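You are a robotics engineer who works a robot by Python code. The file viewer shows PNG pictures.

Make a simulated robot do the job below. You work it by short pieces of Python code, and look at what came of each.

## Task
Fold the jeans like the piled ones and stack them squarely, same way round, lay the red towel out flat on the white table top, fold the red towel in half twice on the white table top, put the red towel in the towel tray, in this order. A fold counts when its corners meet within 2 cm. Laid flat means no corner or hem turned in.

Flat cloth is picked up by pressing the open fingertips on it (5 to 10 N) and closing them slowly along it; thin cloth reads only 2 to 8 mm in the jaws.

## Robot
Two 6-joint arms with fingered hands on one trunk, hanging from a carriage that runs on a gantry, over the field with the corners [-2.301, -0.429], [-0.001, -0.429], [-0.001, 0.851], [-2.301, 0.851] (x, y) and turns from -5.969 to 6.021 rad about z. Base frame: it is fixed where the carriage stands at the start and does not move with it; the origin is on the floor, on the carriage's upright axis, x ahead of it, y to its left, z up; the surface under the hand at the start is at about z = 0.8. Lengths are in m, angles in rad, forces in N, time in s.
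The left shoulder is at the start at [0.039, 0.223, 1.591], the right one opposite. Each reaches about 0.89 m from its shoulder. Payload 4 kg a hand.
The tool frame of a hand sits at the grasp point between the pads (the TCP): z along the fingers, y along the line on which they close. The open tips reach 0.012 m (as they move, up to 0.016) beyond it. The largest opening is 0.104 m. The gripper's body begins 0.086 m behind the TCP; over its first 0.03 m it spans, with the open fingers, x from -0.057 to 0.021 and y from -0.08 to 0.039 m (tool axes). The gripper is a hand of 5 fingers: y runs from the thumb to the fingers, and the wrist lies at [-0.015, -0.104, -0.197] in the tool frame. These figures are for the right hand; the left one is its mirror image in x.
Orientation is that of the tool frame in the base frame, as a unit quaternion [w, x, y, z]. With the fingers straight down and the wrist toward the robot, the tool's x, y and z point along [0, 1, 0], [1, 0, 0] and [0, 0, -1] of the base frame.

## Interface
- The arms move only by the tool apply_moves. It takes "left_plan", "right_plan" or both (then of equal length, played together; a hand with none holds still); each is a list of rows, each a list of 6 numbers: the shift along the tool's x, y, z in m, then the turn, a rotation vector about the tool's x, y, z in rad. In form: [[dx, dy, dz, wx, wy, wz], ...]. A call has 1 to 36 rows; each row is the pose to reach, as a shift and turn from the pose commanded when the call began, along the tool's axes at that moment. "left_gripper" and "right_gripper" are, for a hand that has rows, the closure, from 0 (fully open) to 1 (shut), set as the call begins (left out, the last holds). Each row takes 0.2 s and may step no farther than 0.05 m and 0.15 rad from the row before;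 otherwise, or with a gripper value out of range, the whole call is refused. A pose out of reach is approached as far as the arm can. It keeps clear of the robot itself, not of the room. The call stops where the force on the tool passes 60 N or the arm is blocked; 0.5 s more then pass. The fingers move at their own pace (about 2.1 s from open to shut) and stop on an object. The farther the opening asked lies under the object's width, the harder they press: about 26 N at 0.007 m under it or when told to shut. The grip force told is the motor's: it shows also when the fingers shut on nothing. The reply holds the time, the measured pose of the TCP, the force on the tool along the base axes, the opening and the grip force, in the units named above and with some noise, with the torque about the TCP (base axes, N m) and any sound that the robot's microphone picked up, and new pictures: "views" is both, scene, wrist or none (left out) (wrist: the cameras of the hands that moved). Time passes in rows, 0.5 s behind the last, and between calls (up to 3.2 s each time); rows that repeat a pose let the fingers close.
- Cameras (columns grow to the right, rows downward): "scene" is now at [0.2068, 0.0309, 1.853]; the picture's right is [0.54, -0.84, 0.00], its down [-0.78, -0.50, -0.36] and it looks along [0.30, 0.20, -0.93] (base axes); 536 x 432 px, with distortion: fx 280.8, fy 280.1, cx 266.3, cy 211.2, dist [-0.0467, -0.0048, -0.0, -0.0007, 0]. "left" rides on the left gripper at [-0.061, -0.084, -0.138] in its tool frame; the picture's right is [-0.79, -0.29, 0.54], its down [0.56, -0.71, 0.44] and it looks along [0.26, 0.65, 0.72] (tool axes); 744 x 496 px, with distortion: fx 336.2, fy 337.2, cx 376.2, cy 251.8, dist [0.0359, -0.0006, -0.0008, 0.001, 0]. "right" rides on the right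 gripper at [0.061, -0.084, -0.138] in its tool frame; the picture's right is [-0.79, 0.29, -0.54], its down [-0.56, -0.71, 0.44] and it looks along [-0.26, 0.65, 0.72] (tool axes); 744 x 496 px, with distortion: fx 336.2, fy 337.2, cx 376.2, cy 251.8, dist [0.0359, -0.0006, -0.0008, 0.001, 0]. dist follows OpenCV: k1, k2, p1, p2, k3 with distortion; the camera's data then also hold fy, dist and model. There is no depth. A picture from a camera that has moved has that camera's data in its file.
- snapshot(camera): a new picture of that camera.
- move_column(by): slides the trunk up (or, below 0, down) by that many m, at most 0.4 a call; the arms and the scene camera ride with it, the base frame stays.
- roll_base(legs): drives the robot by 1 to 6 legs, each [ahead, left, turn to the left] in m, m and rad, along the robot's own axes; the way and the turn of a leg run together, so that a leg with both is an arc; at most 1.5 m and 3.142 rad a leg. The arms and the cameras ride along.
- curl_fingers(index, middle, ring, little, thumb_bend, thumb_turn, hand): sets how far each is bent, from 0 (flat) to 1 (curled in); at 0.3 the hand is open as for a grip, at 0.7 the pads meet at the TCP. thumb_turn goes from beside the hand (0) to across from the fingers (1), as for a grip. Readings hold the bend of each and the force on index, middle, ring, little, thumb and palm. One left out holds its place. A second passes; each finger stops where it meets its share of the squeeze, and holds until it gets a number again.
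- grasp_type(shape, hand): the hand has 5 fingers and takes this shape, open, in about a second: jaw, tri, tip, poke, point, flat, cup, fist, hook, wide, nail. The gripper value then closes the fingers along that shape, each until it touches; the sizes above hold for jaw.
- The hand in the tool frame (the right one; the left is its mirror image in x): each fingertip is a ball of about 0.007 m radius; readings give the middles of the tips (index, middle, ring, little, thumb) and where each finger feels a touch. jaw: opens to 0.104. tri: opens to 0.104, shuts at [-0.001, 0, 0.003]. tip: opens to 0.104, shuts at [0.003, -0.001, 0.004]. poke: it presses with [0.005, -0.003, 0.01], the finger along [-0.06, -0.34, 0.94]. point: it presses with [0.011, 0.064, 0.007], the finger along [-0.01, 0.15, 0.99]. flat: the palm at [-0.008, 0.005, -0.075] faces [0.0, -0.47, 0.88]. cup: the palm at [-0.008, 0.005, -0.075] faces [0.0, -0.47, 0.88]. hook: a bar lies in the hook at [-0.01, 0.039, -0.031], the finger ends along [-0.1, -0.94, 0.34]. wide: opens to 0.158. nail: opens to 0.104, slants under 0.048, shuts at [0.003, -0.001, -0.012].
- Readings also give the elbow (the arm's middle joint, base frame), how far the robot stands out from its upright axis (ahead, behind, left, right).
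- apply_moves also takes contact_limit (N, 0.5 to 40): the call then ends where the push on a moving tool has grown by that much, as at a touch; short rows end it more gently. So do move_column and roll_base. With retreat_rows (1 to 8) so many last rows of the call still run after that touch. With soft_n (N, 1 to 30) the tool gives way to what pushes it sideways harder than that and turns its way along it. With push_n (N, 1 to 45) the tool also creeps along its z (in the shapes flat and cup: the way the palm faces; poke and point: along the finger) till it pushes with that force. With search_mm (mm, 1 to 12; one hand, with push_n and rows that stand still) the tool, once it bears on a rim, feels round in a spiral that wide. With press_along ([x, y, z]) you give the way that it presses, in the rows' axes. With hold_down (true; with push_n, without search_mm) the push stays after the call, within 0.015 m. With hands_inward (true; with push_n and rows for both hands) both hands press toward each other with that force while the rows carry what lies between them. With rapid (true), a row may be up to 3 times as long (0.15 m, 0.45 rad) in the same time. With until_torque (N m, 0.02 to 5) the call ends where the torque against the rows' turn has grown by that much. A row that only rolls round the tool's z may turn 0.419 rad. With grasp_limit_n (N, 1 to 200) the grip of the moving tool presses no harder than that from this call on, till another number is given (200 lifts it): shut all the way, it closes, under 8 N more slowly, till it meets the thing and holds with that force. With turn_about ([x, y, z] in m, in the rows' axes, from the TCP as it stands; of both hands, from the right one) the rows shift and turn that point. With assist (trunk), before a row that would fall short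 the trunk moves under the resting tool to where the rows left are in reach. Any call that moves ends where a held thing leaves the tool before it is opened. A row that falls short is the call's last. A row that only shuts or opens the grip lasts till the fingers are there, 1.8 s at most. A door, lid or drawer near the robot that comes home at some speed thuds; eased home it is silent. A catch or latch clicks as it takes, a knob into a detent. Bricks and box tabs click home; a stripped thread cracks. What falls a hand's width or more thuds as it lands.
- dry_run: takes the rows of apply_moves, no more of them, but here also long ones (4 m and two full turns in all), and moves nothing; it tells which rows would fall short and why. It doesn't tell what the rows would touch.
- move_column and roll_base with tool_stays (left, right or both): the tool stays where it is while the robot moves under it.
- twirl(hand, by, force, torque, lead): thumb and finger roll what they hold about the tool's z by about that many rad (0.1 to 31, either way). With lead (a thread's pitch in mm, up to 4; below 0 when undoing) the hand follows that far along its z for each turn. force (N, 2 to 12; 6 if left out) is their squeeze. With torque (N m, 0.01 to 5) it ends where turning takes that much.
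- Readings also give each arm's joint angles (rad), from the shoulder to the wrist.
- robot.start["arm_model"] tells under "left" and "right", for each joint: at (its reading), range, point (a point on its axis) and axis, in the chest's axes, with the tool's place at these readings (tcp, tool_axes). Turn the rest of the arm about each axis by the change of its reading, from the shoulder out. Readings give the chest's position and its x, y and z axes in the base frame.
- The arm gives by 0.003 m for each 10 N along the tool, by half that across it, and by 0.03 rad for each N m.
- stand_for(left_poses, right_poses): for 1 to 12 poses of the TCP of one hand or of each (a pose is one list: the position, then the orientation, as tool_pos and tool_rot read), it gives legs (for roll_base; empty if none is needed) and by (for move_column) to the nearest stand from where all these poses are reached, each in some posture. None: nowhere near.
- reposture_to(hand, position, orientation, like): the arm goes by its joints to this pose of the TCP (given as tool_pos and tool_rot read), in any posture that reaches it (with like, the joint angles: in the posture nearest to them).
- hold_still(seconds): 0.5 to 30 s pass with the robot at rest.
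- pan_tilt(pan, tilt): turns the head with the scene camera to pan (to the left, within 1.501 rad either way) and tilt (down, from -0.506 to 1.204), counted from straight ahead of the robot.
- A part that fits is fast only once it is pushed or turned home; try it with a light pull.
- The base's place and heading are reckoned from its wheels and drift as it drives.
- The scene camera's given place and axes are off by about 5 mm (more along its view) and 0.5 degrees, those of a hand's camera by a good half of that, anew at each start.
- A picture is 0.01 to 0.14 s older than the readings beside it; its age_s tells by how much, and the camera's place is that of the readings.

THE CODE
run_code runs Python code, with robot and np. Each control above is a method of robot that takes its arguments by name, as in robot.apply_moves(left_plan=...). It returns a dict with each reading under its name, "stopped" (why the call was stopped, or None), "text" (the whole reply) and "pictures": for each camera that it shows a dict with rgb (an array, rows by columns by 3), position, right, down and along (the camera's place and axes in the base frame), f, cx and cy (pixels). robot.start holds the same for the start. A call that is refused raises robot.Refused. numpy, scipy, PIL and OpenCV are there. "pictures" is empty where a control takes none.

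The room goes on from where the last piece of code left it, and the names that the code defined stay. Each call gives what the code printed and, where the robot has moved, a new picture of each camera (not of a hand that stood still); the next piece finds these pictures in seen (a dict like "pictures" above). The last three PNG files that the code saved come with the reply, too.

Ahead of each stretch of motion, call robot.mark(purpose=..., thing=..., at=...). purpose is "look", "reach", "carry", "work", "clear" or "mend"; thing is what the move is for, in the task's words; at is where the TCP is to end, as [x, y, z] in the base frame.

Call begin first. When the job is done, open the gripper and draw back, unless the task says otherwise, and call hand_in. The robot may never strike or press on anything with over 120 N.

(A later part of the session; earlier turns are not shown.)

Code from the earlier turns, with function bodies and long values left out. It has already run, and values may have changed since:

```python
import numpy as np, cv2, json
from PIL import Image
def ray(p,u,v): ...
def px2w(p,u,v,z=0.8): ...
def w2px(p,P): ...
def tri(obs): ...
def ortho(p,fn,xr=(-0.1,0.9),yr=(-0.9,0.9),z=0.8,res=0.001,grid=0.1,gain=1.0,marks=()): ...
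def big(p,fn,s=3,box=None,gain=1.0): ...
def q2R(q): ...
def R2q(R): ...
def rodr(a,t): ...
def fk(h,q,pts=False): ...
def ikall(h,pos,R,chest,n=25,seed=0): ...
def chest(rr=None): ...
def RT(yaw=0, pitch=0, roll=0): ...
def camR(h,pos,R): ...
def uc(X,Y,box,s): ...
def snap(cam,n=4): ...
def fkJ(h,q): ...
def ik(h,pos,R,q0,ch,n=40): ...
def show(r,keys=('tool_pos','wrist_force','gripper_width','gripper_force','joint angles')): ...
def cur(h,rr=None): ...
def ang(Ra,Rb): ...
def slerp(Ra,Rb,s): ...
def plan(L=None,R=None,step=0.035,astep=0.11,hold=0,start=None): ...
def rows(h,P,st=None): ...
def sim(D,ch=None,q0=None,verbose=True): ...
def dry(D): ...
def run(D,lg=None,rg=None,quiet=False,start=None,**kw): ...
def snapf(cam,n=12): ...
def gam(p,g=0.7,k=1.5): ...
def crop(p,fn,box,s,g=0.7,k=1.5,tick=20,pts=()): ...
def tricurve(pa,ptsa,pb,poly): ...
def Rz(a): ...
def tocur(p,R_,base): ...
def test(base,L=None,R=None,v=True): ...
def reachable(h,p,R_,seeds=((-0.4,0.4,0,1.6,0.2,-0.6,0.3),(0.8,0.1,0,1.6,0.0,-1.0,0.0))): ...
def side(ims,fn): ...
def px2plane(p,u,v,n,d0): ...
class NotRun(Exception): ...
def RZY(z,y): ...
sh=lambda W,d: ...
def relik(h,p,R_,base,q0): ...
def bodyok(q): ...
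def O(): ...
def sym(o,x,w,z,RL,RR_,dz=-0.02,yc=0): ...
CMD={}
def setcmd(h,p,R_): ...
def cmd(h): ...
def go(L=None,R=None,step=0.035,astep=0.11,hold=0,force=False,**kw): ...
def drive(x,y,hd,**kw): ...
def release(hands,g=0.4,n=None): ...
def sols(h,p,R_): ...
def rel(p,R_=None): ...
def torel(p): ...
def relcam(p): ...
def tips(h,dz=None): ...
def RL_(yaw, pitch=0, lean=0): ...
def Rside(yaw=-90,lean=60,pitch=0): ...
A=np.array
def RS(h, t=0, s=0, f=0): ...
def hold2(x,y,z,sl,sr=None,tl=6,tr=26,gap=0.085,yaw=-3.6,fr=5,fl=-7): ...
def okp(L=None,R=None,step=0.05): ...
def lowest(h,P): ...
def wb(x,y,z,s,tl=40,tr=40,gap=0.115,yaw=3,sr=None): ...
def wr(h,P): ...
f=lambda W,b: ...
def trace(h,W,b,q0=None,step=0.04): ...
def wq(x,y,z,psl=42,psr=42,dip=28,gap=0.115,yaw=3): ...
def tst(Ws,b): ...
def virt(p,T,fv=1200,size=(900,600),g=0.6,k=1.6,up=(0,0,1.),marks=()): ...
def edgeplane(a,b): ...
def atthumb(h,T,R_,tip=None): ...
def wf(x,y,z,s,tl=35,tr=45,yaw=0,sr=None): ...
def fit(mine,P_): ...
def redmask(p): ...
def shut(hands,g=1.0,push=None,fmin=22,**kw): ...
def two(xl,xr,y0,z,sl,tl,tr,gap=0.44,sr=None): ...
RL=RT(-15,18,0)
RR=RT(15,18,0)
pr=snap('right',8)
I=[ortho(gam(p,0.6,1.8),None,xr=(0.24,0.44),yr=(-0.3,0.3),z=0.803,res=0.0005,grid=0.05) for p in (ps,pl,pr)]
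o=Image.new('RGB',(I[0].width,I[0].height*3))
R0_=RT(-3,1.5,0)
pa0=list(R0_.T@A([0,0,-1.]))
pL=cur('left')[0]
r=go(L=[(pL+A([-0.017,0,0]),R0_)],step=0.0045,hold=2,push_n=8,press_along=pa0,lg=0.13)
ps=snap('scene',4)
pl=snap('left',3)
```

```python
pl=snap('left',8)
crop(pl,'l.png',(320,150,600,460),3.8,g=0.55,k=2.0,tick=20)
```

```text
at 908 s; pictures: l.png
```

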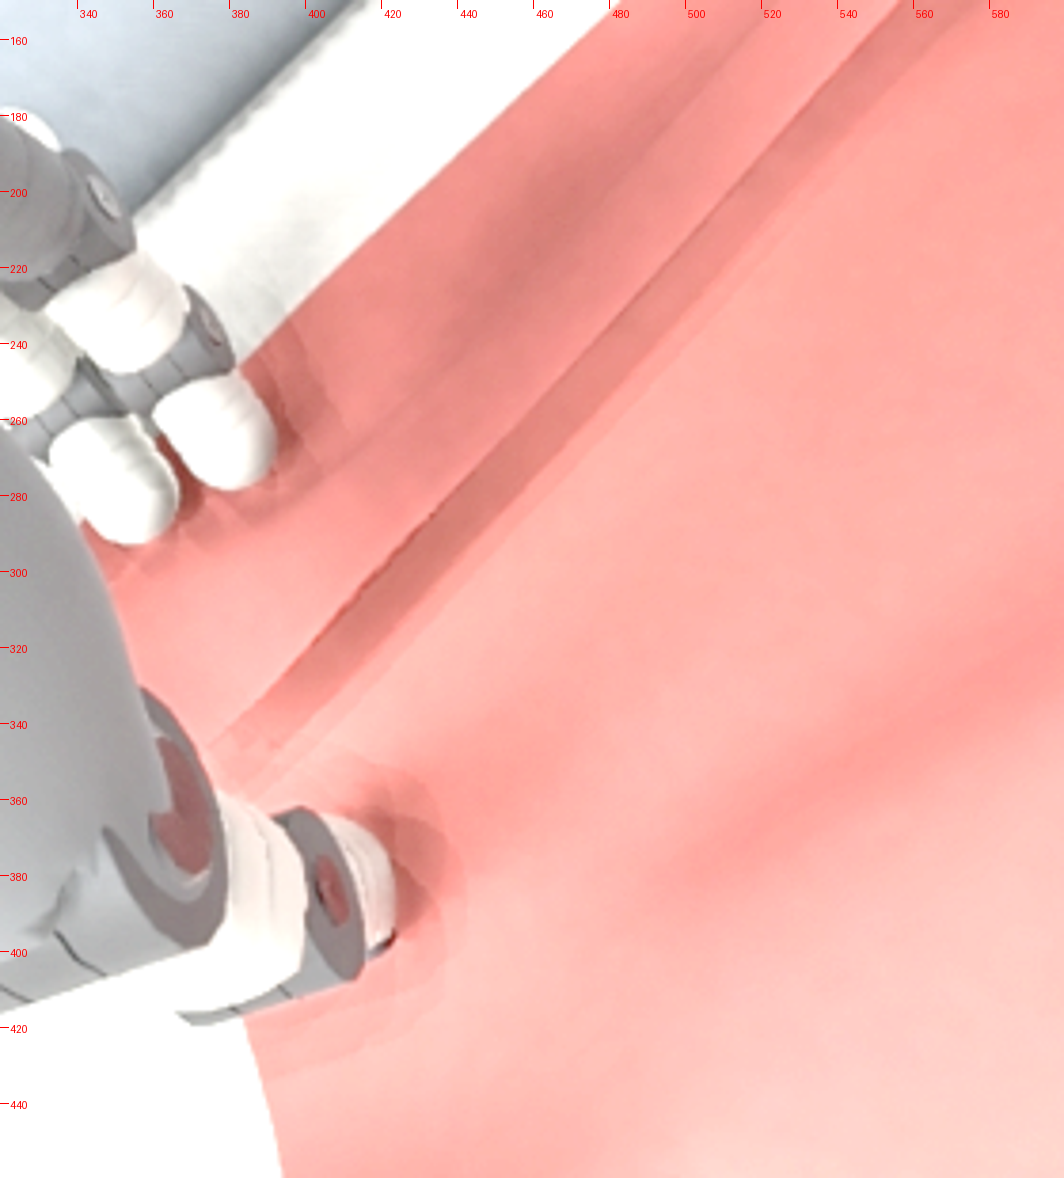

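```python
pL=cur('left')[0]
r=go(L=[(pL+A([-0.005,0,0]),R0_)],step=0.002,hold=2,push_n=7,press_along=pa0,lg=0.0)
print([t.round(3) for t in tips('left')])
pl=snap('left',4); crop(pl,'l0.png',(320,150,600,460),3.0,g=0.55,k=2.0,tick=20)
pL=cur('left')[0]; pR=cur('right')[0]
L=[(pL+A([0,0,0.03]),R0_),(A([0.22,0.27,0.93]),RT(-15,10,0))]; R=[(pR+A([0,0,0.03]),RR),(A([0.22,-0.29,0.93]),RT(15,10,0))]
r=go(L=L,R=R,step=[0.015,0.035])
ps=snap('scene',4); pl=snap('left',4); pr=snap('right',4)
ortho(gam(ps,0.6,1.5),'o.png',xr=(-0.1,0.5),yr=(-0.45,0.45),z=0.803,res=0.0008,grid=0.05)
```

```text
t 909.5 stopped None base [-0.2006, 0.006, 0.011] chest z 1.4472
  left [[0.2856, 0.2118, 0.8101], [-1.3, -0.3, 9.0], 0.095, 0.0, [0.037, -0.127, 0.0, 1.292, -0.101, -0.651, -0.042]]
  right [[0.3458, -0.2438, 0.8129], [1.3, -0.4, 2.5], 0.0, 0.6, [0.113, 0.065, 0.0, 1.194, 0.642, -0.421, -0.689]]
  > left joints allow a turn about the tool's z of: [1.745, -0.349]
  > stops so far: 1, the hardest at 94 N
[array([0.343, 0.198, 0.809]), array([0.347, 0.218, 0.809]), array([0.346, 0.24 , 0.813]), array([0.34 , 0.263, 0.829]), array([0.223, 0.214, 0.809])]
t 912.3 stopped None base [-0.1967, 0.0055, 0.012] chest z 1.4471
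  left [[0.2206, 0.2698, 0.9269], [0.1, -0.2, 0.1], 0.1021, 0.0, [-0.271, 0.124, 0.0, 1.957, 0.337, -0.885, -0.291]]
  right [[0.2194, -0.2896, 0.9312], [2.0, 0.2, 0.1], 0.0045, 0.1, [-0.297, 0.236, 0.0, 1.969, 0.375, -0.857, -0.213]]
  > left joints allow a turn about the tool's z of: [1.92, -0.873]
  > right joints allow a turn about the tool's z of: [1.396, -1.92]
  > stops so far: 1, the hardest at 94 N
at 912 s; pictures: scene, right, left, l0.png, o.png
```

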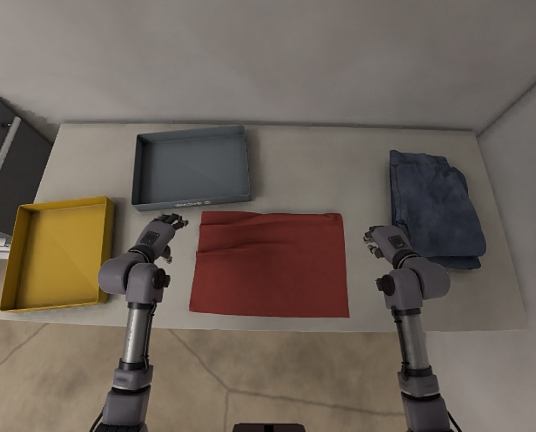

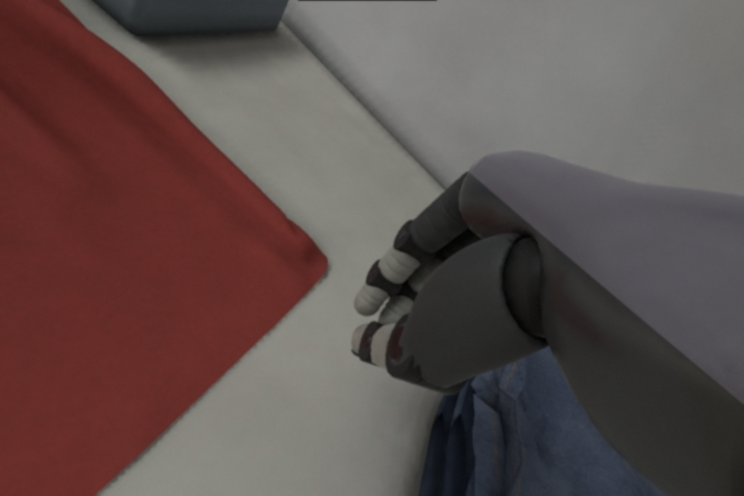

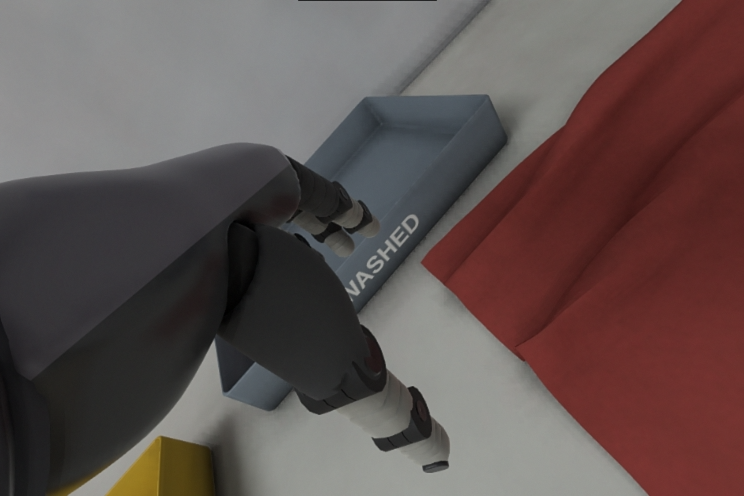

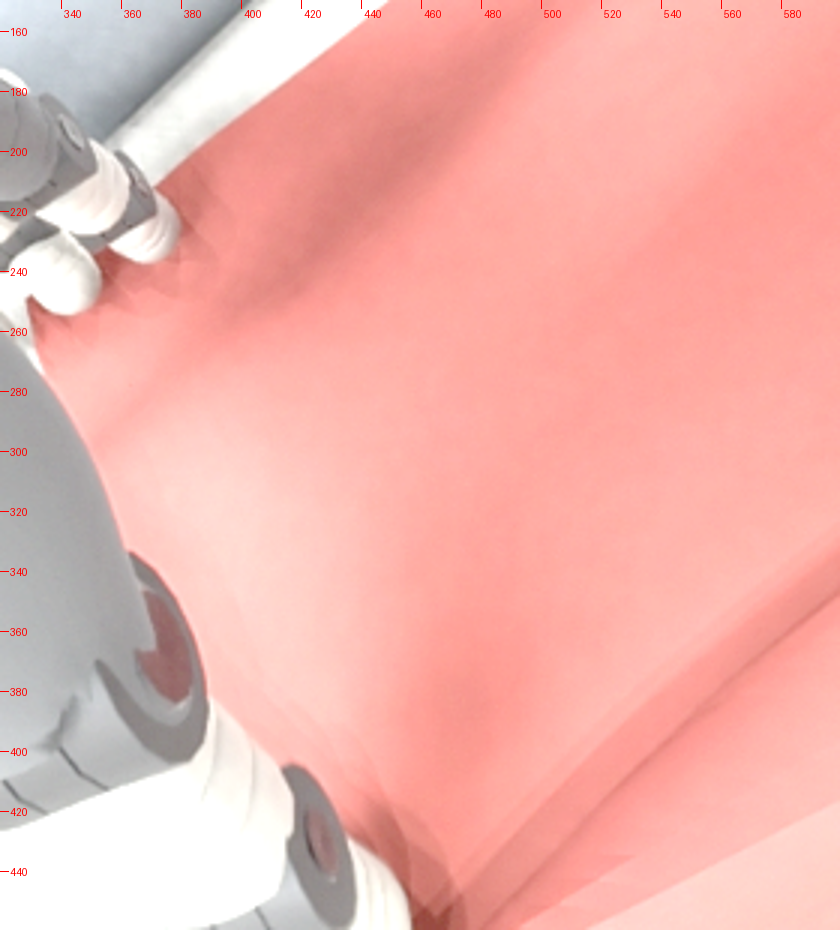

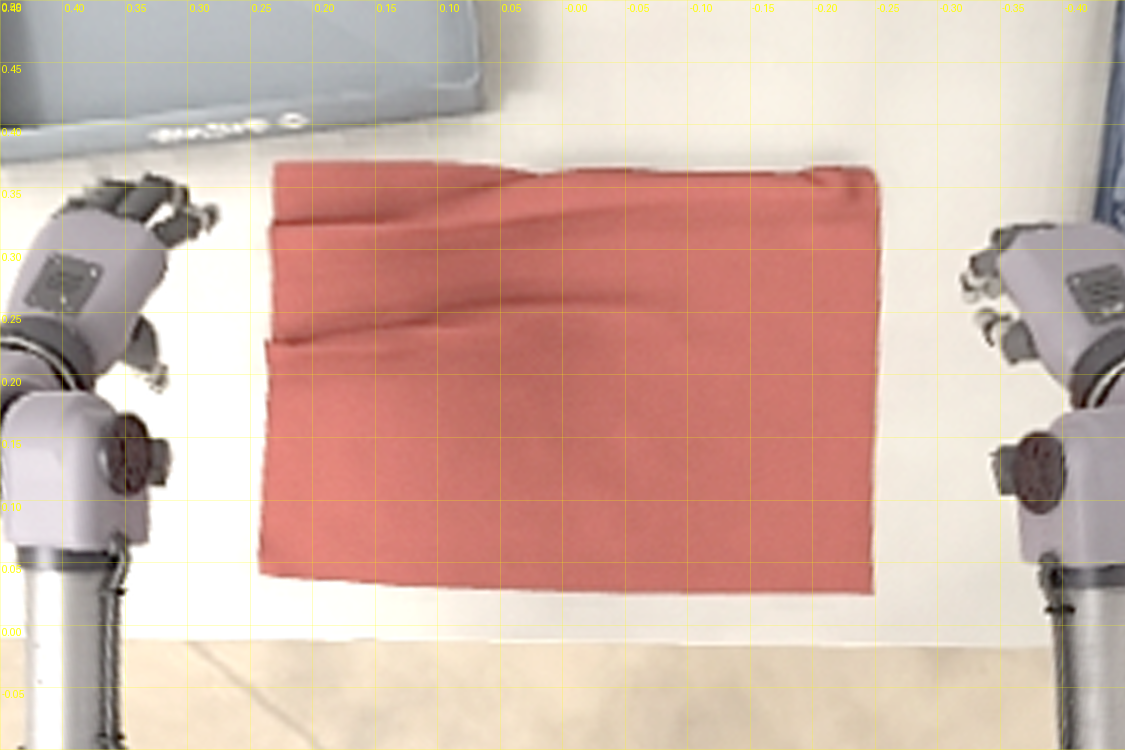

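```python
crop(pr,'r.png',(150,130,350,320),5,g=0.55,k=2.0,tick=20)
robot.mark(purpose='reach',thing='red towel',at=[0.062,0.22,0.815])
r=drive(-0.40,0.0,0.008); CMD.clear()
RL=RT(-12,3,0); RR=RT(12,3,0); pa=list(RL.T@A([0,0,-1.]))
L=[(A([0.055,0.228,0.87]),RL),(A([0.064,0.218,0.835]),RL)]; R=[(A([0.045,-0.235,0.87]),RR),(A([0.05,-0.224,0.835]),RR)]
print(okp(L+[(A([0.016,0.22,0.812]),RL)],R+[(A([0.016,-0.226,0.812]),RR)]))
r=go(L=L,R=R,step=0.013,astep=0.12,lg=0.95,rg=0.95,hold=1)
pl=snap('left',3); pr=snap('right',3)
a=crop(pl,None,(250,230,600,490),2,g=0.6,k=1.8,pts=tips('left',0.805)); b=crop(pr,None,(150,230,500,490),2,g=0.6,k=1.8,pts=tips('right',0.805)); side([a,b],'c1.png')
```

```text
every row is in reach
t 917.4 stopped None base [-0.3969, -0.0014, -0.002] chest z 1.4472
  left [[0.0637, 0.22, 0.8347], [0.4, 0.6, 0.7], 0.0053, 0.0, [-0.047, -0.063, 0.0, 1.503, 0.133, -0.773, -0.295]]
  right [[0.0505, -0.2246, 0.8354], [-0.3, 0.0, 0.5], 0.0058, 0.1, [-0.087, -0.061, 0.0, 1.545, 0.127, -0.782, -0.295]]
  > left joints allow a turn about the tool's z of: [2.443, -0.524]
  > right joints allow a turn about the tool's z of: [0.524, -2.793]
  > stops so far: 1, the hardest at 94 N
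at 917 s; pictures: scene, right, left, r.png, c1.png
```

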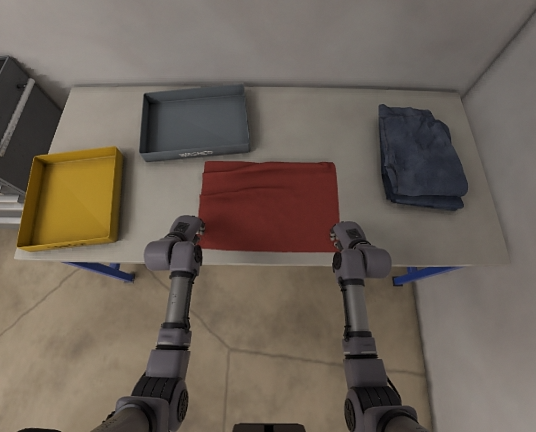

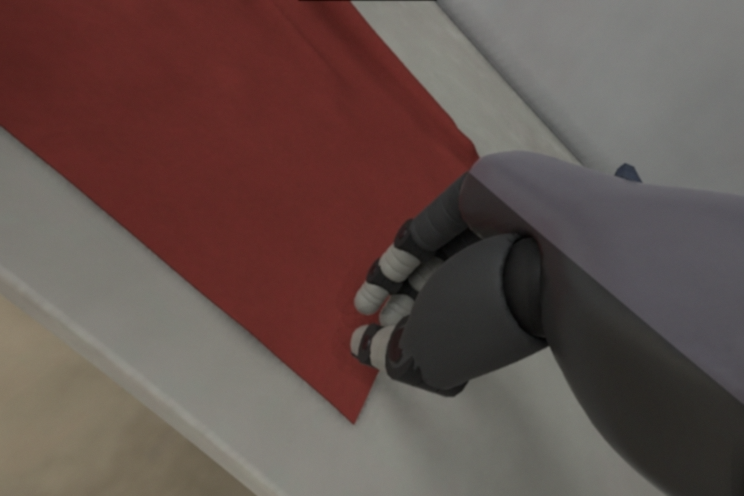

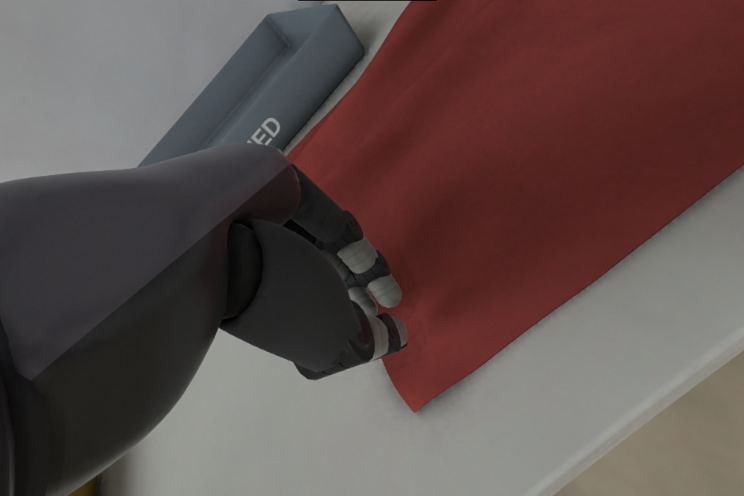

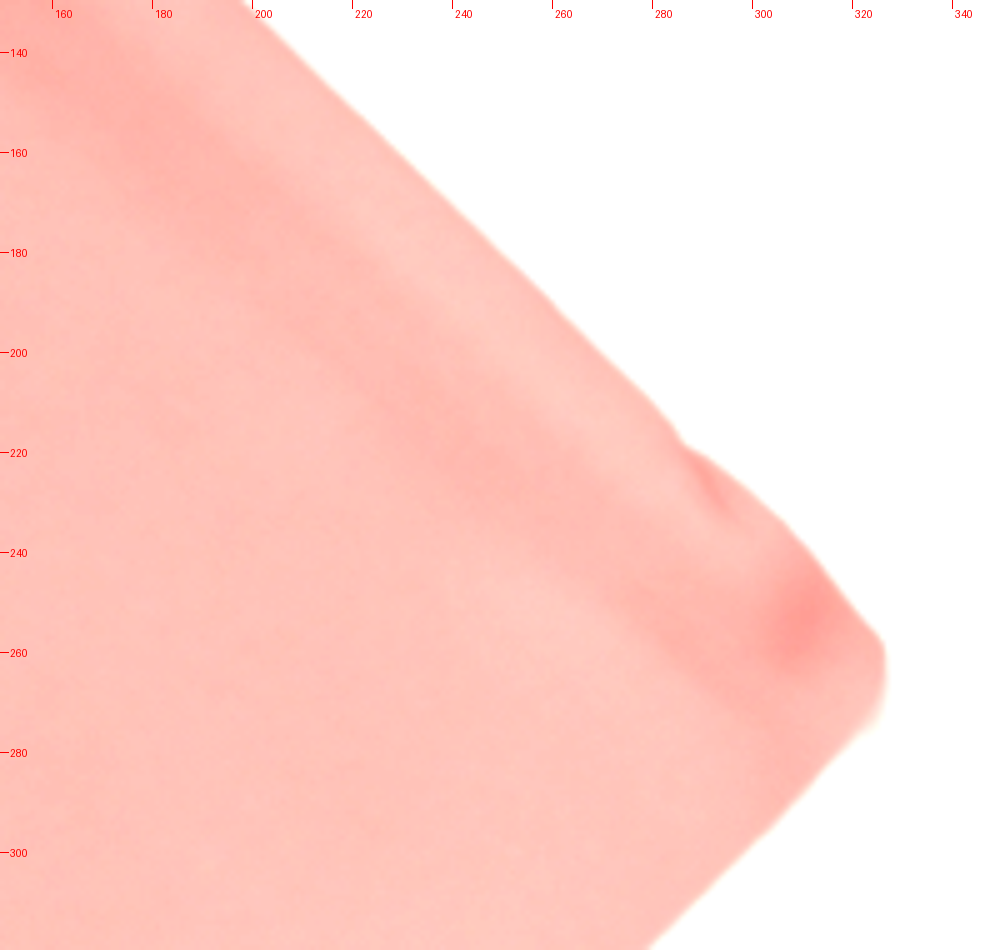

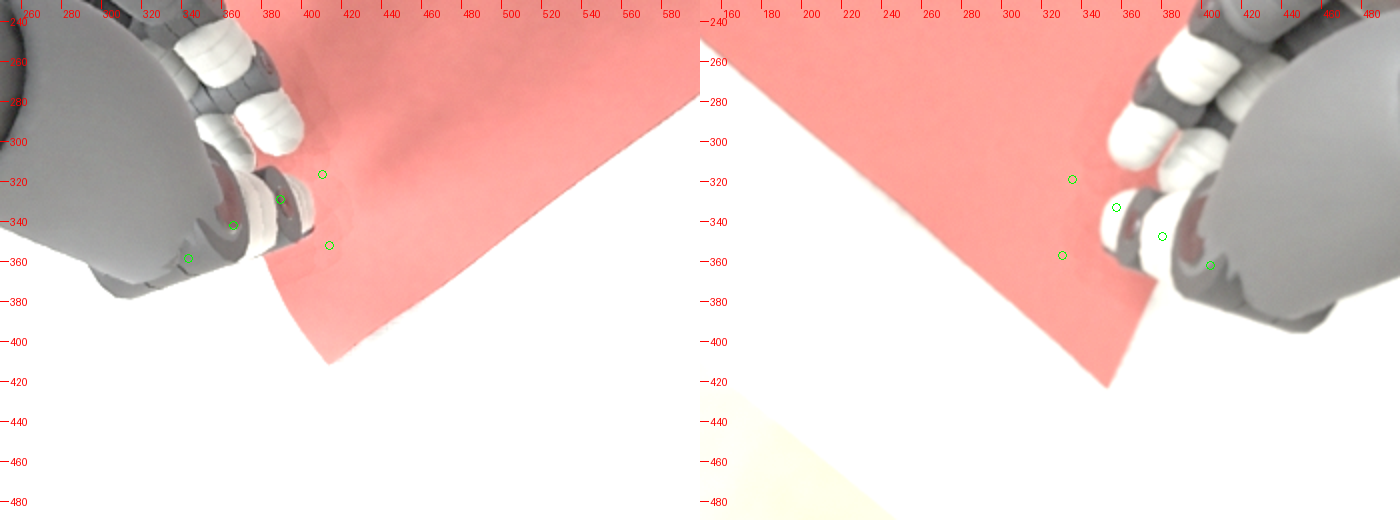

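```python
cL=px2w(pl,414,411,0.803); cR=px2w(pr,353,423,0.803); eL=px2w(pl,640,418,0.799); eR=px2w(pr,150,400,0.799)
print(cL.round(3),cR.round(3),eL.round(3),eR.round(3))
robot.mark(purpose='work',thing='red towel',at=[0.02,0.22,0.814])
r=go(L=[(A([0.064,0.219,0.82]),RL)],R=[(A([0.05,-0.224,0.82]),RR)],step=0.015,contact_limit=5)
pL=cur('left')[0]; pR=cur('right')[0]
r=go(L=[(pL,RL)],R=[(pR,RR)],hold=2,push_n=5,press_along=pa)
pL=cur('left')[0]; pR=cur('right')[0]
dl=(eL[0]+0.006)-cL[0]; dr=(eR[0]+0.006)-cR[0]; print(dl,dr)
r=go(L=[(pL+A([dl,0.001,0]),RL)],R=[(pR+A([dr,-0.003,0]),RR)],step=0.007,push_n=5,press_along=pa)
ps=snap('scene',4); pl=snap('left',3); pr=snap('right',3)
ortho(gam(ps,0.6,1.5),'o.png',xr=(-0.1,0.5),yr=(-0.45,0.45),z=0.803,res=0.0008,grid=0.05)
```

```text
[0.031 0.239 0.803] [ 0.022 -0.255  0.803] [-0.021  0.166  0.799] [-0.021 -0.177  0.799]
t 918.5 stopped None base [-0.3969, -0.0014, -0.002] chest z 1.4472
  left [[0.0643, 0.221, 0.8186], [0.1, 0.5, -0.8], 0.0053, 0.2, [-0.037, -0.056, 0.0, 1.442, 0.145, -0.726, -0.305]]
  right [[0.0509, -0.2234, 0.8205], [-0.3, 0.3, -0.3], 0.0058, 0.1, [-0.077, -0.058, 0.0, 1.487, 0.136, -0.735, -0.304]]
  > left joints allow a turn about the tool's z of: [2.094, -0.698]
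  > right joints allow a turn about the tool's z of: [0.698, -2.793]
  > stops so far: 1, the hardest at 94 N
t 919.5 stopped None base [-0.3969, -0.0014, -0.002] chest z 1.4473
  left [[0.0642, 0.2219, 0.814], [-0.8, 1.2, 2.7], 0.0053, 0.1, [-0.03, -0.052, 0.0, 1.415, 0.152, -0.705, -0.311]]
  right [[0.0518, -0.2243, 0.8136], [-0.8, -0.2, 0.0], 0.0058, 0.1, [-0.068, -0.058, 0.0, 1.459, 0.14, -0.716, -0.307]]
  > left joints allow a turn about the tool's z of: [1.92, -0.698]
  > right joints allow a turn about the tool's z of: [0.698, -2.443]
  > stops so far: 1, the hardest at 94 N
-0.04676343878811964 -0.037621920808581774
t 921.4 stopped None base [-0.3969, -0.0014, -0.002] chest z 1.4472
  left [[0.0192, 0.2236, 0.8113], [0.2, 0.2, 1.7], 0.0073, 4.7, [-0.159, -0.058, 0.0, 1.539, 0.141, -0.707, -0.318]]
  right [[0.0166, -0.2262, 0.8141], [0.7, -0.3, 7.2], 0.0066, 0.1, [-0.175, -0.056, 0.0, 1.555, 0.15, -0.7, -0.321]]
  > left joints allow a turn about the tool's z of: [2.793, -0.698]
  > right joints allow a turn about the tool's z of: [0.698, -2.793]
  > stops so far: 1, the hardest at 94 N
at 922 s; pictures: scene, right, left, o.png
```

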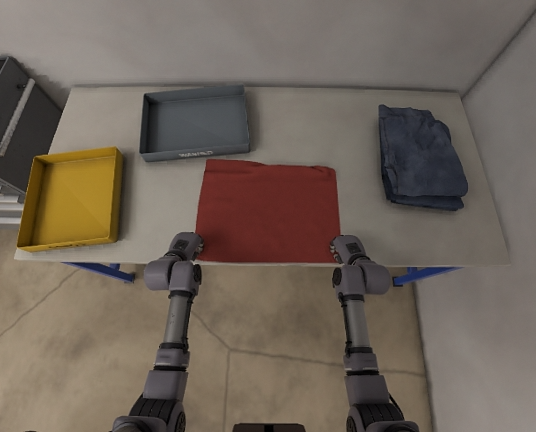

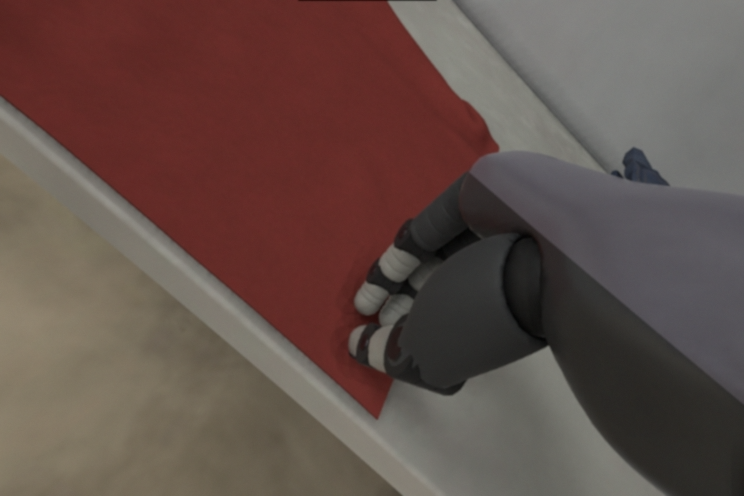

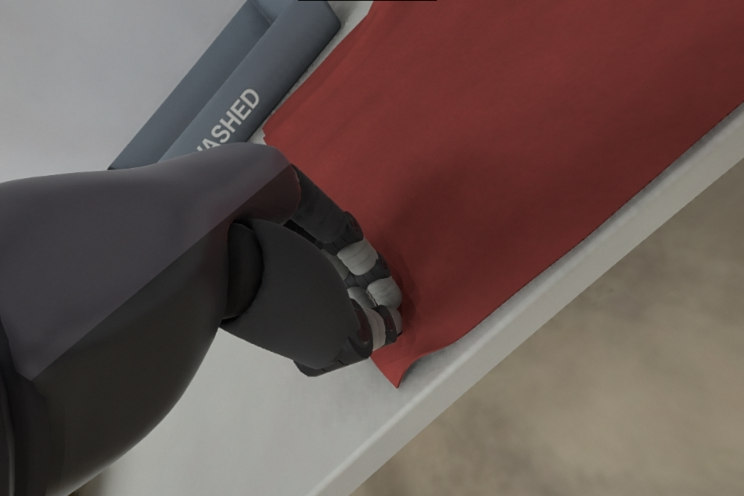

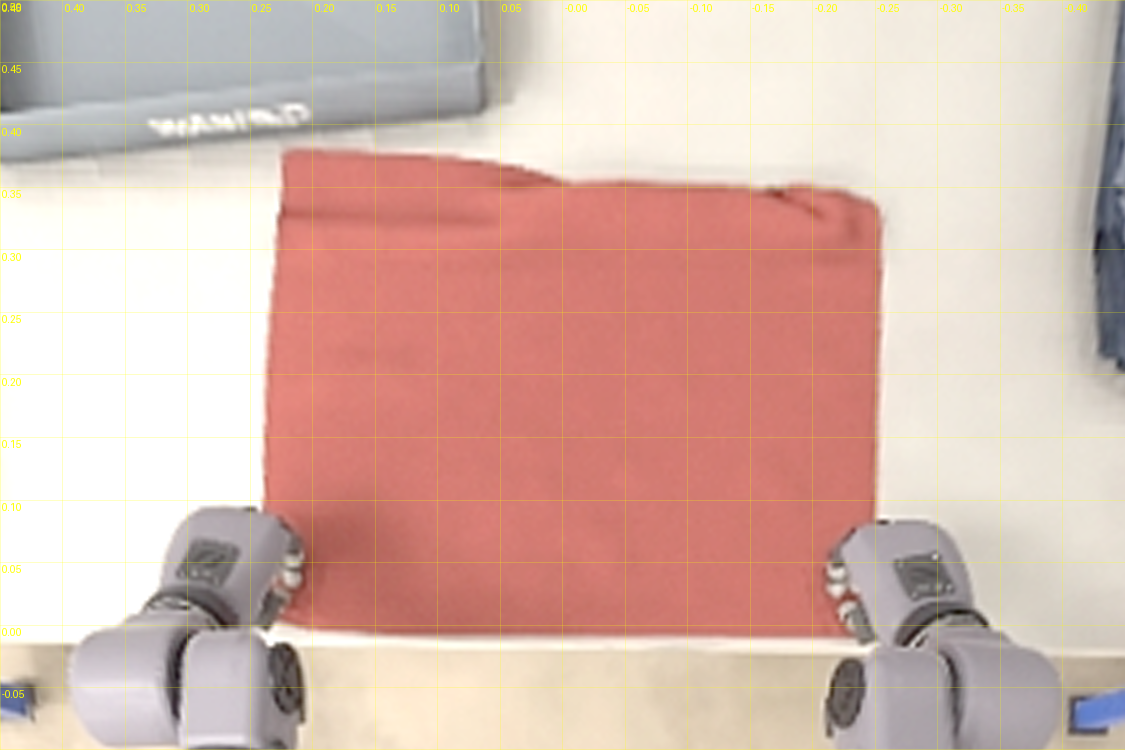

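```python
robot.mark(purpose='mend',thing='red towel',at=[-0.005,-0.22,0.814])
pR=cur('right')[0]
r=go(R=[(pR+A([0.005,0,0.022]),RR),(A([0.07,-0.222,0.836]),RR),(A([0.078,-0.222,0.818]),RR)],step=0.02)
pR=cur('right')[0]
r=go(R=[(pR,RR)],hold=2,push_n=6,press_along=pa)
pR=cur('right')[0]
r=go(R=[(pR+A([-0.08,-0.002,0]),RR)],step=0.008,push_n=6,press_along=pa)
ps=snap('scene',4); pr=snap('right',3)
ortho(gam(ps,0.6,1.5),'o.png',xr=(-0.1,0.5),yr=(-0.45,0.45),z=0.803,res=0.0008,grid=0.05)
```

```text
t 922.5 stopped stopped in row 2 (left hand): the held thing left the tool; the commanded pose is now the measured one base [-0.397, -0.0015, -0.002] chest z 1.4472
  left [[0.0198, 0.2244, 0.8128], [0.1, -1.4, 4.3], 0.0043, 0.0, [-0.159, -0.058, 0.0, 1.541, 0.141, -0.709, -0.316]]
  right [[0.0154, -0.2262, 0.818], [0.1, -0.8, 1.1], 0.0053, 0.1, [-0.175, -0.058, 0.0, 1.573, 0.138, -0.724, -0.305]]
  > right joints allow a turn about the tool's z of: [0.524, -2.793]
  > stops so far: 1, the hardest at 94 N
  > stopped in row 2 (left hand): the held thing left the tool; the commanded pose is now the measured one
t 923.3 stopped None base [-0.3969, -0.0014, -0.002] chest z 1.4474
  left [[0.0203, 0.2242, 0.8132], [0.8, 0.4, 5.0], 0.0058, 0.0, [-0.157, -0.058, 0.0, 1.543, 0.14, -0.71, -0.316]]
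  right [[0.0168, -0.2264, 0.8127], [-1.5, -0.4, 7.2], 0.0057, 0.1, [-0.173, -0.054, 0.0, 1.553, 0.155, -0.7, -0.326]]
  > right joints allow a turn about the tool's z of: [0.698, -2.793]
  > stops so far: 1, the hardest at 94 N
t 926.0 stopped None base [-0.3969, -0.0014, -0.002] chest z 1.4472
  left [[0.02, 0.2246, 0.8129], [-0.6, -1.2, 4.6], 0.0069, 0.0, [-0.157, -0.058, 0.0, 1.543, 0.14, -0.71, -0.316]]
  right [[-0.0636, -0.2284, 0.8049], [0.2, -0.9, -0.6], 0.0038, 0.0, [-0.38, -0.059, 0.0, 1.693, 0.168, -0.644, -0.344]]
  > right joints allow a turn about the tool's z of: [0.524, -2.793]
  > stops so far: 1, the hardest at 94 N
at 926 s; pictures: scene, right, o.png
```

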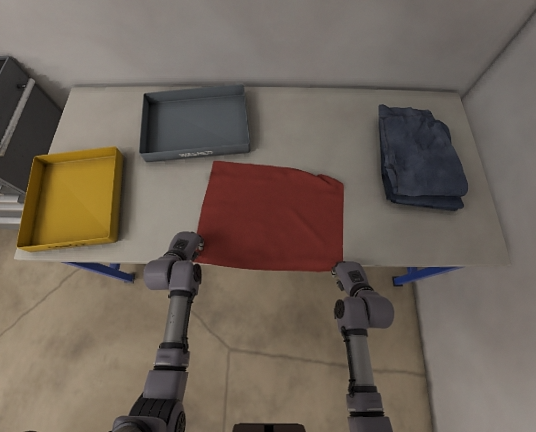

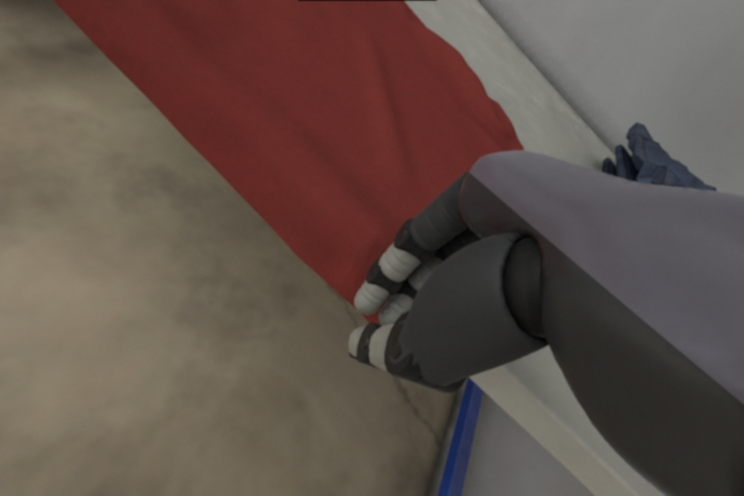

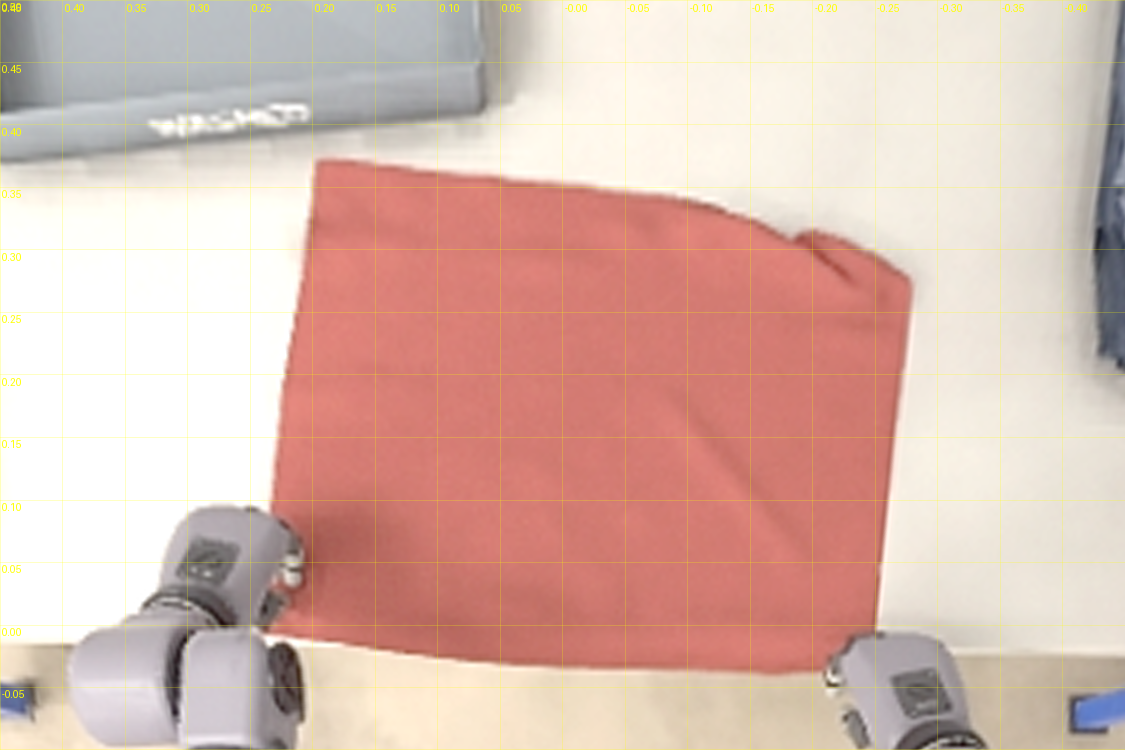

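```python
_go=go
class Stopped(Exception): pass
def go(*a,okstop=False,**k):
    r=_go(*a,**k)
    if r['stopped'] and not okstop: raise Stopped(r['stopped'])
    return r
robot.mark(purpose='mend',thing='red towel',at=[0.26,-0.31,0.88])
pL=cur('left')[0]; pR=cur('right')[0]
r=go(L=[(pL+A([0,0,0.03]),RL),(pL+A([0.0,0,0.09]),RL)],R=[(pR+A([0,0,0.04]),RR),(A([0.03,-0.29,0.93]),RT(50,20,0))],step=[0.02,0.035],lg=0.75,rg=0.6)
r=drive(-0.22,-0.03,0.0); CMD.clear()
Rv=RT(75,25,0)
print(okp(R=[(A([0.27,-0.31,0.88]),Rv)]),wr('right',(A([0.27,-0.31,0.88]),Rv)))
ps=snap('scene',4); pr=snap('right',4)
```

```text
t 928.4 stopped None base [-0.3969, -0.0014, -0.002] chest z 1.4472
  left [[0.0185, 0.2241, 0.9006], [0.3, 0.2, -0.1], 0.0271, 0.1, [-0.206, -0.073, 0.0, 1.868, 0.108, -0.979, -0.279]]
  right [[0.0279, -0.2895, 0.93], [0.4, 0.3, 0.3], 0.0376, 0.0, [-0.168, 0.536, 0.0, 1.765, 1.351, -0.93, -1.068]]
  > left joints allow a turn about the tool's z of: [1.92, -0.349]
  > right joints allow a turn about the tool's z of: [3.316, -1.571]
  > stops so far: 1, the hardest at 94 N
every row is in reach [ 0.239 -0.485  1.015]
at 930 s; pictures: scene, right, left
```

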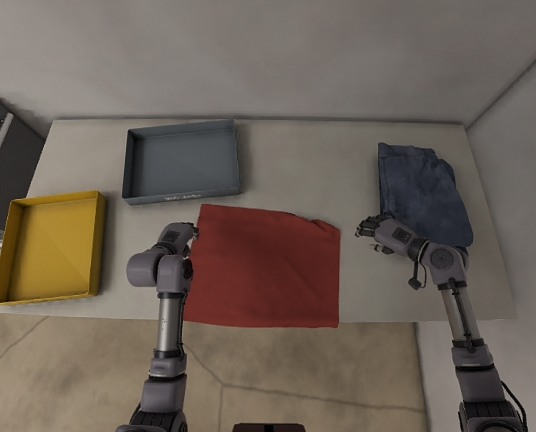

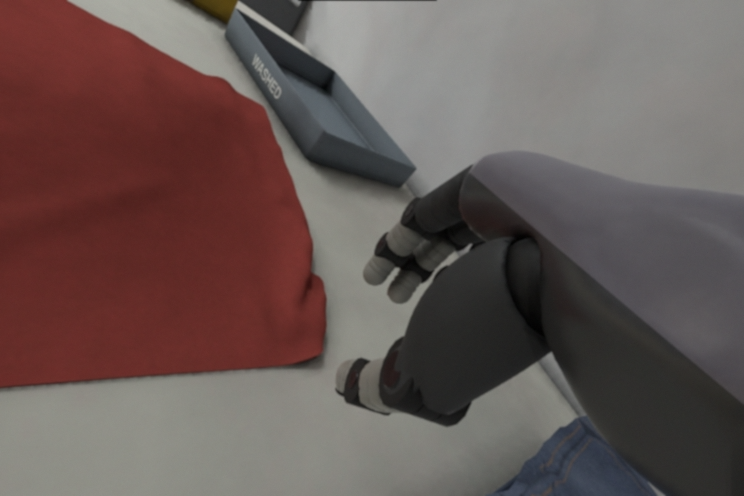

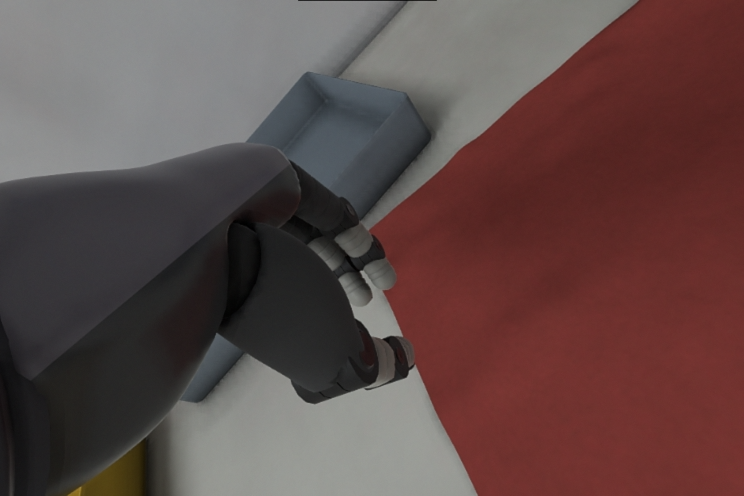

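```python
pr=snap('right',10); ps=snap('scene',8)
crop(pr,'r.png',(220,170,380,400),5,g=0.6,k=1.7,tick=20)
ortho(gam(ps,0.6,1.5),'o.png',xr=(0.15,0.42),yr=(-0.36,0.0),z=0.803,res=0.0004,grid=0.05)
print(pr['position'])
```

```text
[ 0.078 -0.376  1.031]
at 930 s; pictures: r.png, o.png
```

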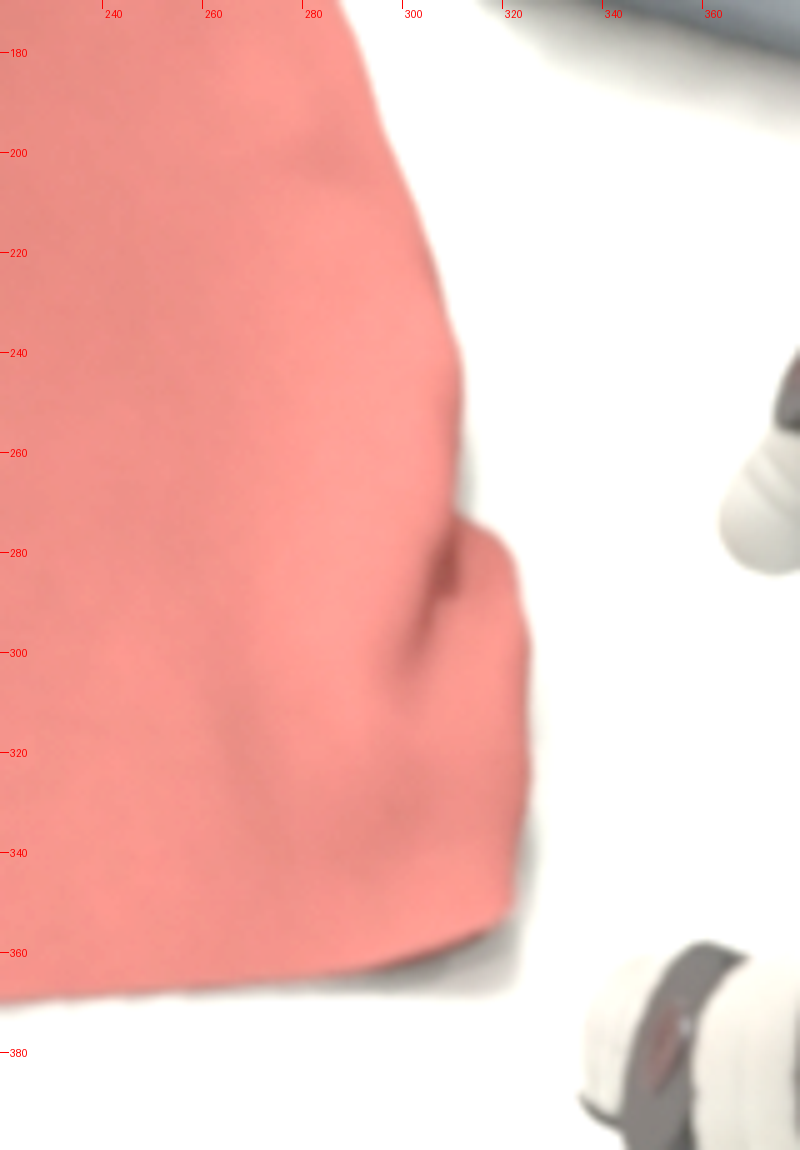

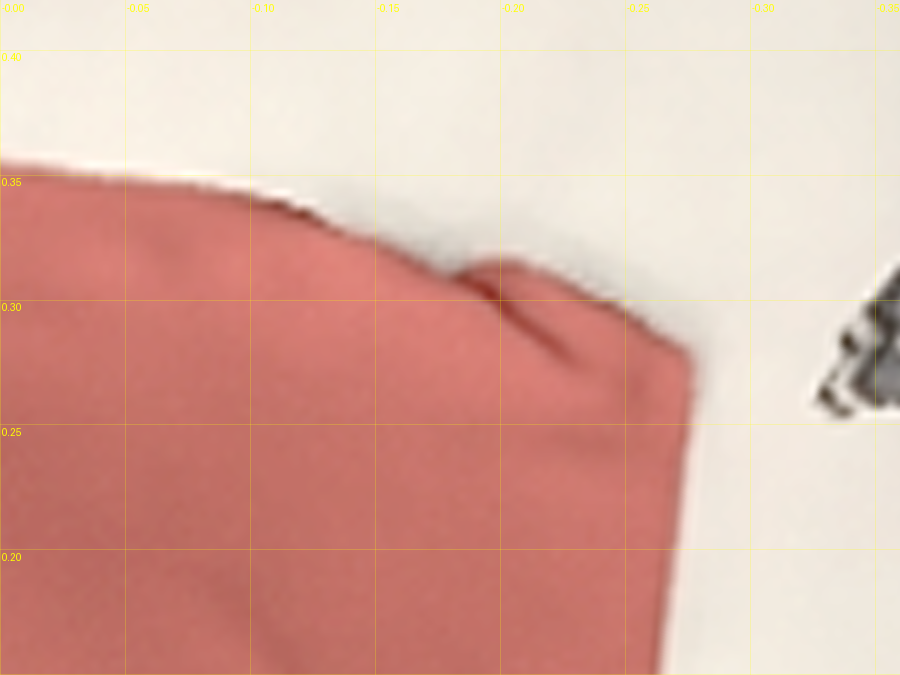

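```python
Rp=RT(83,0,0); Pp=A([0.208,-0.226,0.82])
print(okp(R=[(A([0.208,-0.235,0.87]),Rp),(Pp,Rp),(Pp+A([0.06,0,0.08]),Rp)]))
robot.mark(purpose='mend',thing='red towel',at=[0.208,-0.226,0.813])
r=go(R=[(A([0.208,-0.232,0.87]),Rp),(Pp+A([0,0,0.012]),Rp)],step=0.03,astep=0.12,rg=0.55)
pr=snap('right',3); crop(pr,'r.png',(150,180,550,496),2.6,g=0.6,k=1.7,pts=tips('right',0.805))
print([t.round(3) for t in tips('right')])
```

```text
every row is in reach
t 932.4 stopped None base [-0.2231, -0.0314, 0.004] chest z 1.4482
  left [[0.1949, 0.1954, 0.9011], [1.1, 1.0, 0.1], 0.0271, 0.0, [-0.206, -0.073, 0.0, 1.868, 0.108, -0.979, -0.279]]
  right [[0.2095, -0.2286, 0.8327], [-0.3, 0.6, -0.8], 0.0471, 0.1, [0.176, 0.072, 0.0, 1.337, 0.717, -1.461, -1.522]]
  > right joints allow a turn about the tool's z of: [1.396, -1.571]
  > stops so far: 1, the hardest at 94 N
[array([ 0.205, -0.197,  0.83 ]), array([ 0.223, -0.2  ,  0.829]), array([ 0.242, -0.202,  0.833]), array([ 0.263, -0.204,  0.845]), array([ 0.206, -0.26 ,  0.83 ])]
at 932 s; pictures: scene, right, r.png
```

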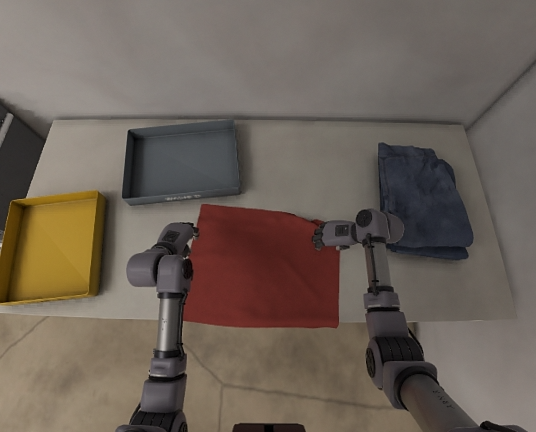

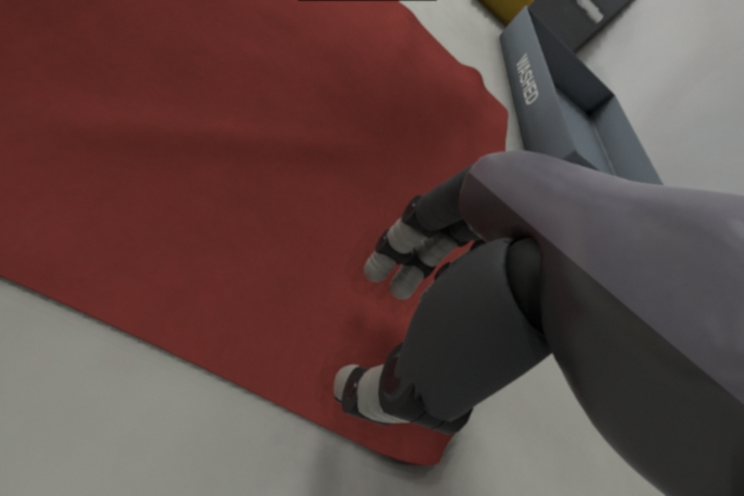

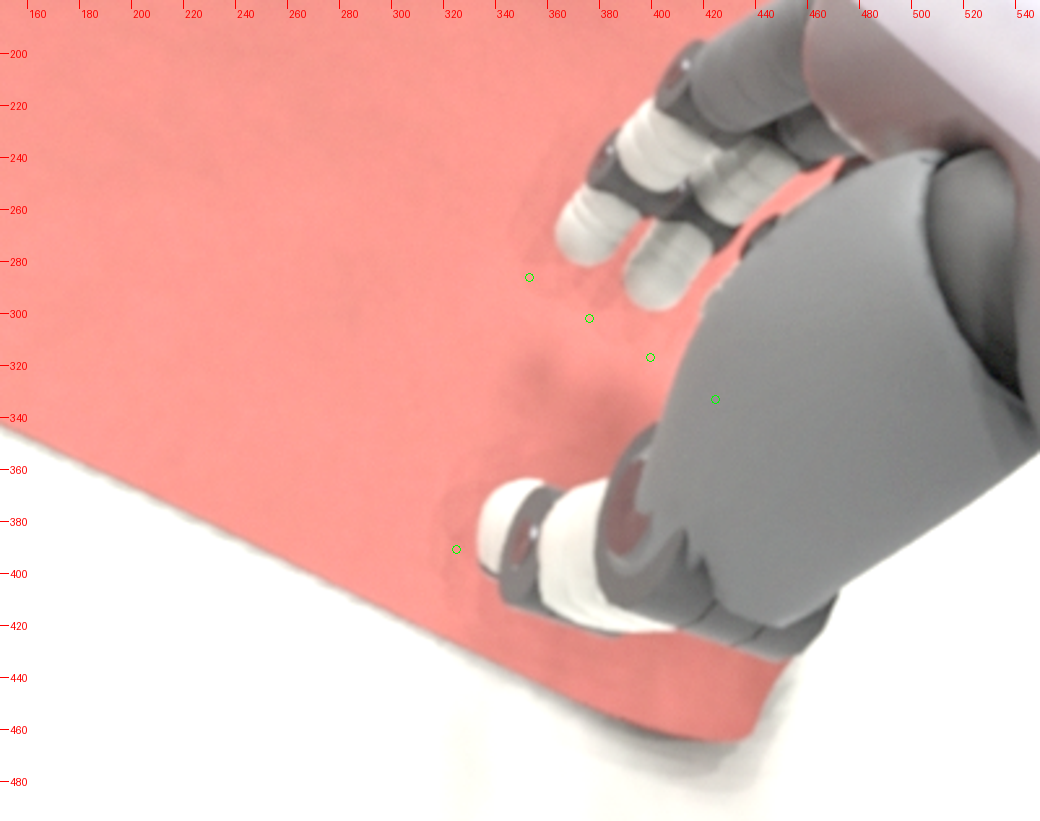

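```python
for q in [(355,322),(385,340),(438,463),(330,430),(160,345)]: print(q,px2w(pr,*q,0.806).round(3))
pr=snap('right',10)
im=pr['rgb'][...,0].astype(np.float32); im=cv2.GaussianBlur(im,(0,0),2.0)
v=np.clip((im-im[300:400,250:330].mean())*9+128,0,255).astype(np.uint8)
q=dict(pr); q['rgb']=np.dstack([v]*3)
ortho(q,'o.png',xr=(0.1,0.36),yr=(-0.32,-0.08),z=0.805,res=0.0003,grid=0.02)
```

```text
(355, 322) [ 0.212 -0.219  0.806]
(385, 340) [ 0.234 -0.221  0.806]
(438, 463) [ 0.28  -0.273  0.806]
(330, 430) [ 0.213 -0.275  0.806]
(160, 345) [ 0.13  -0.266  0.806]
at 932 s; pictures: o.png
```

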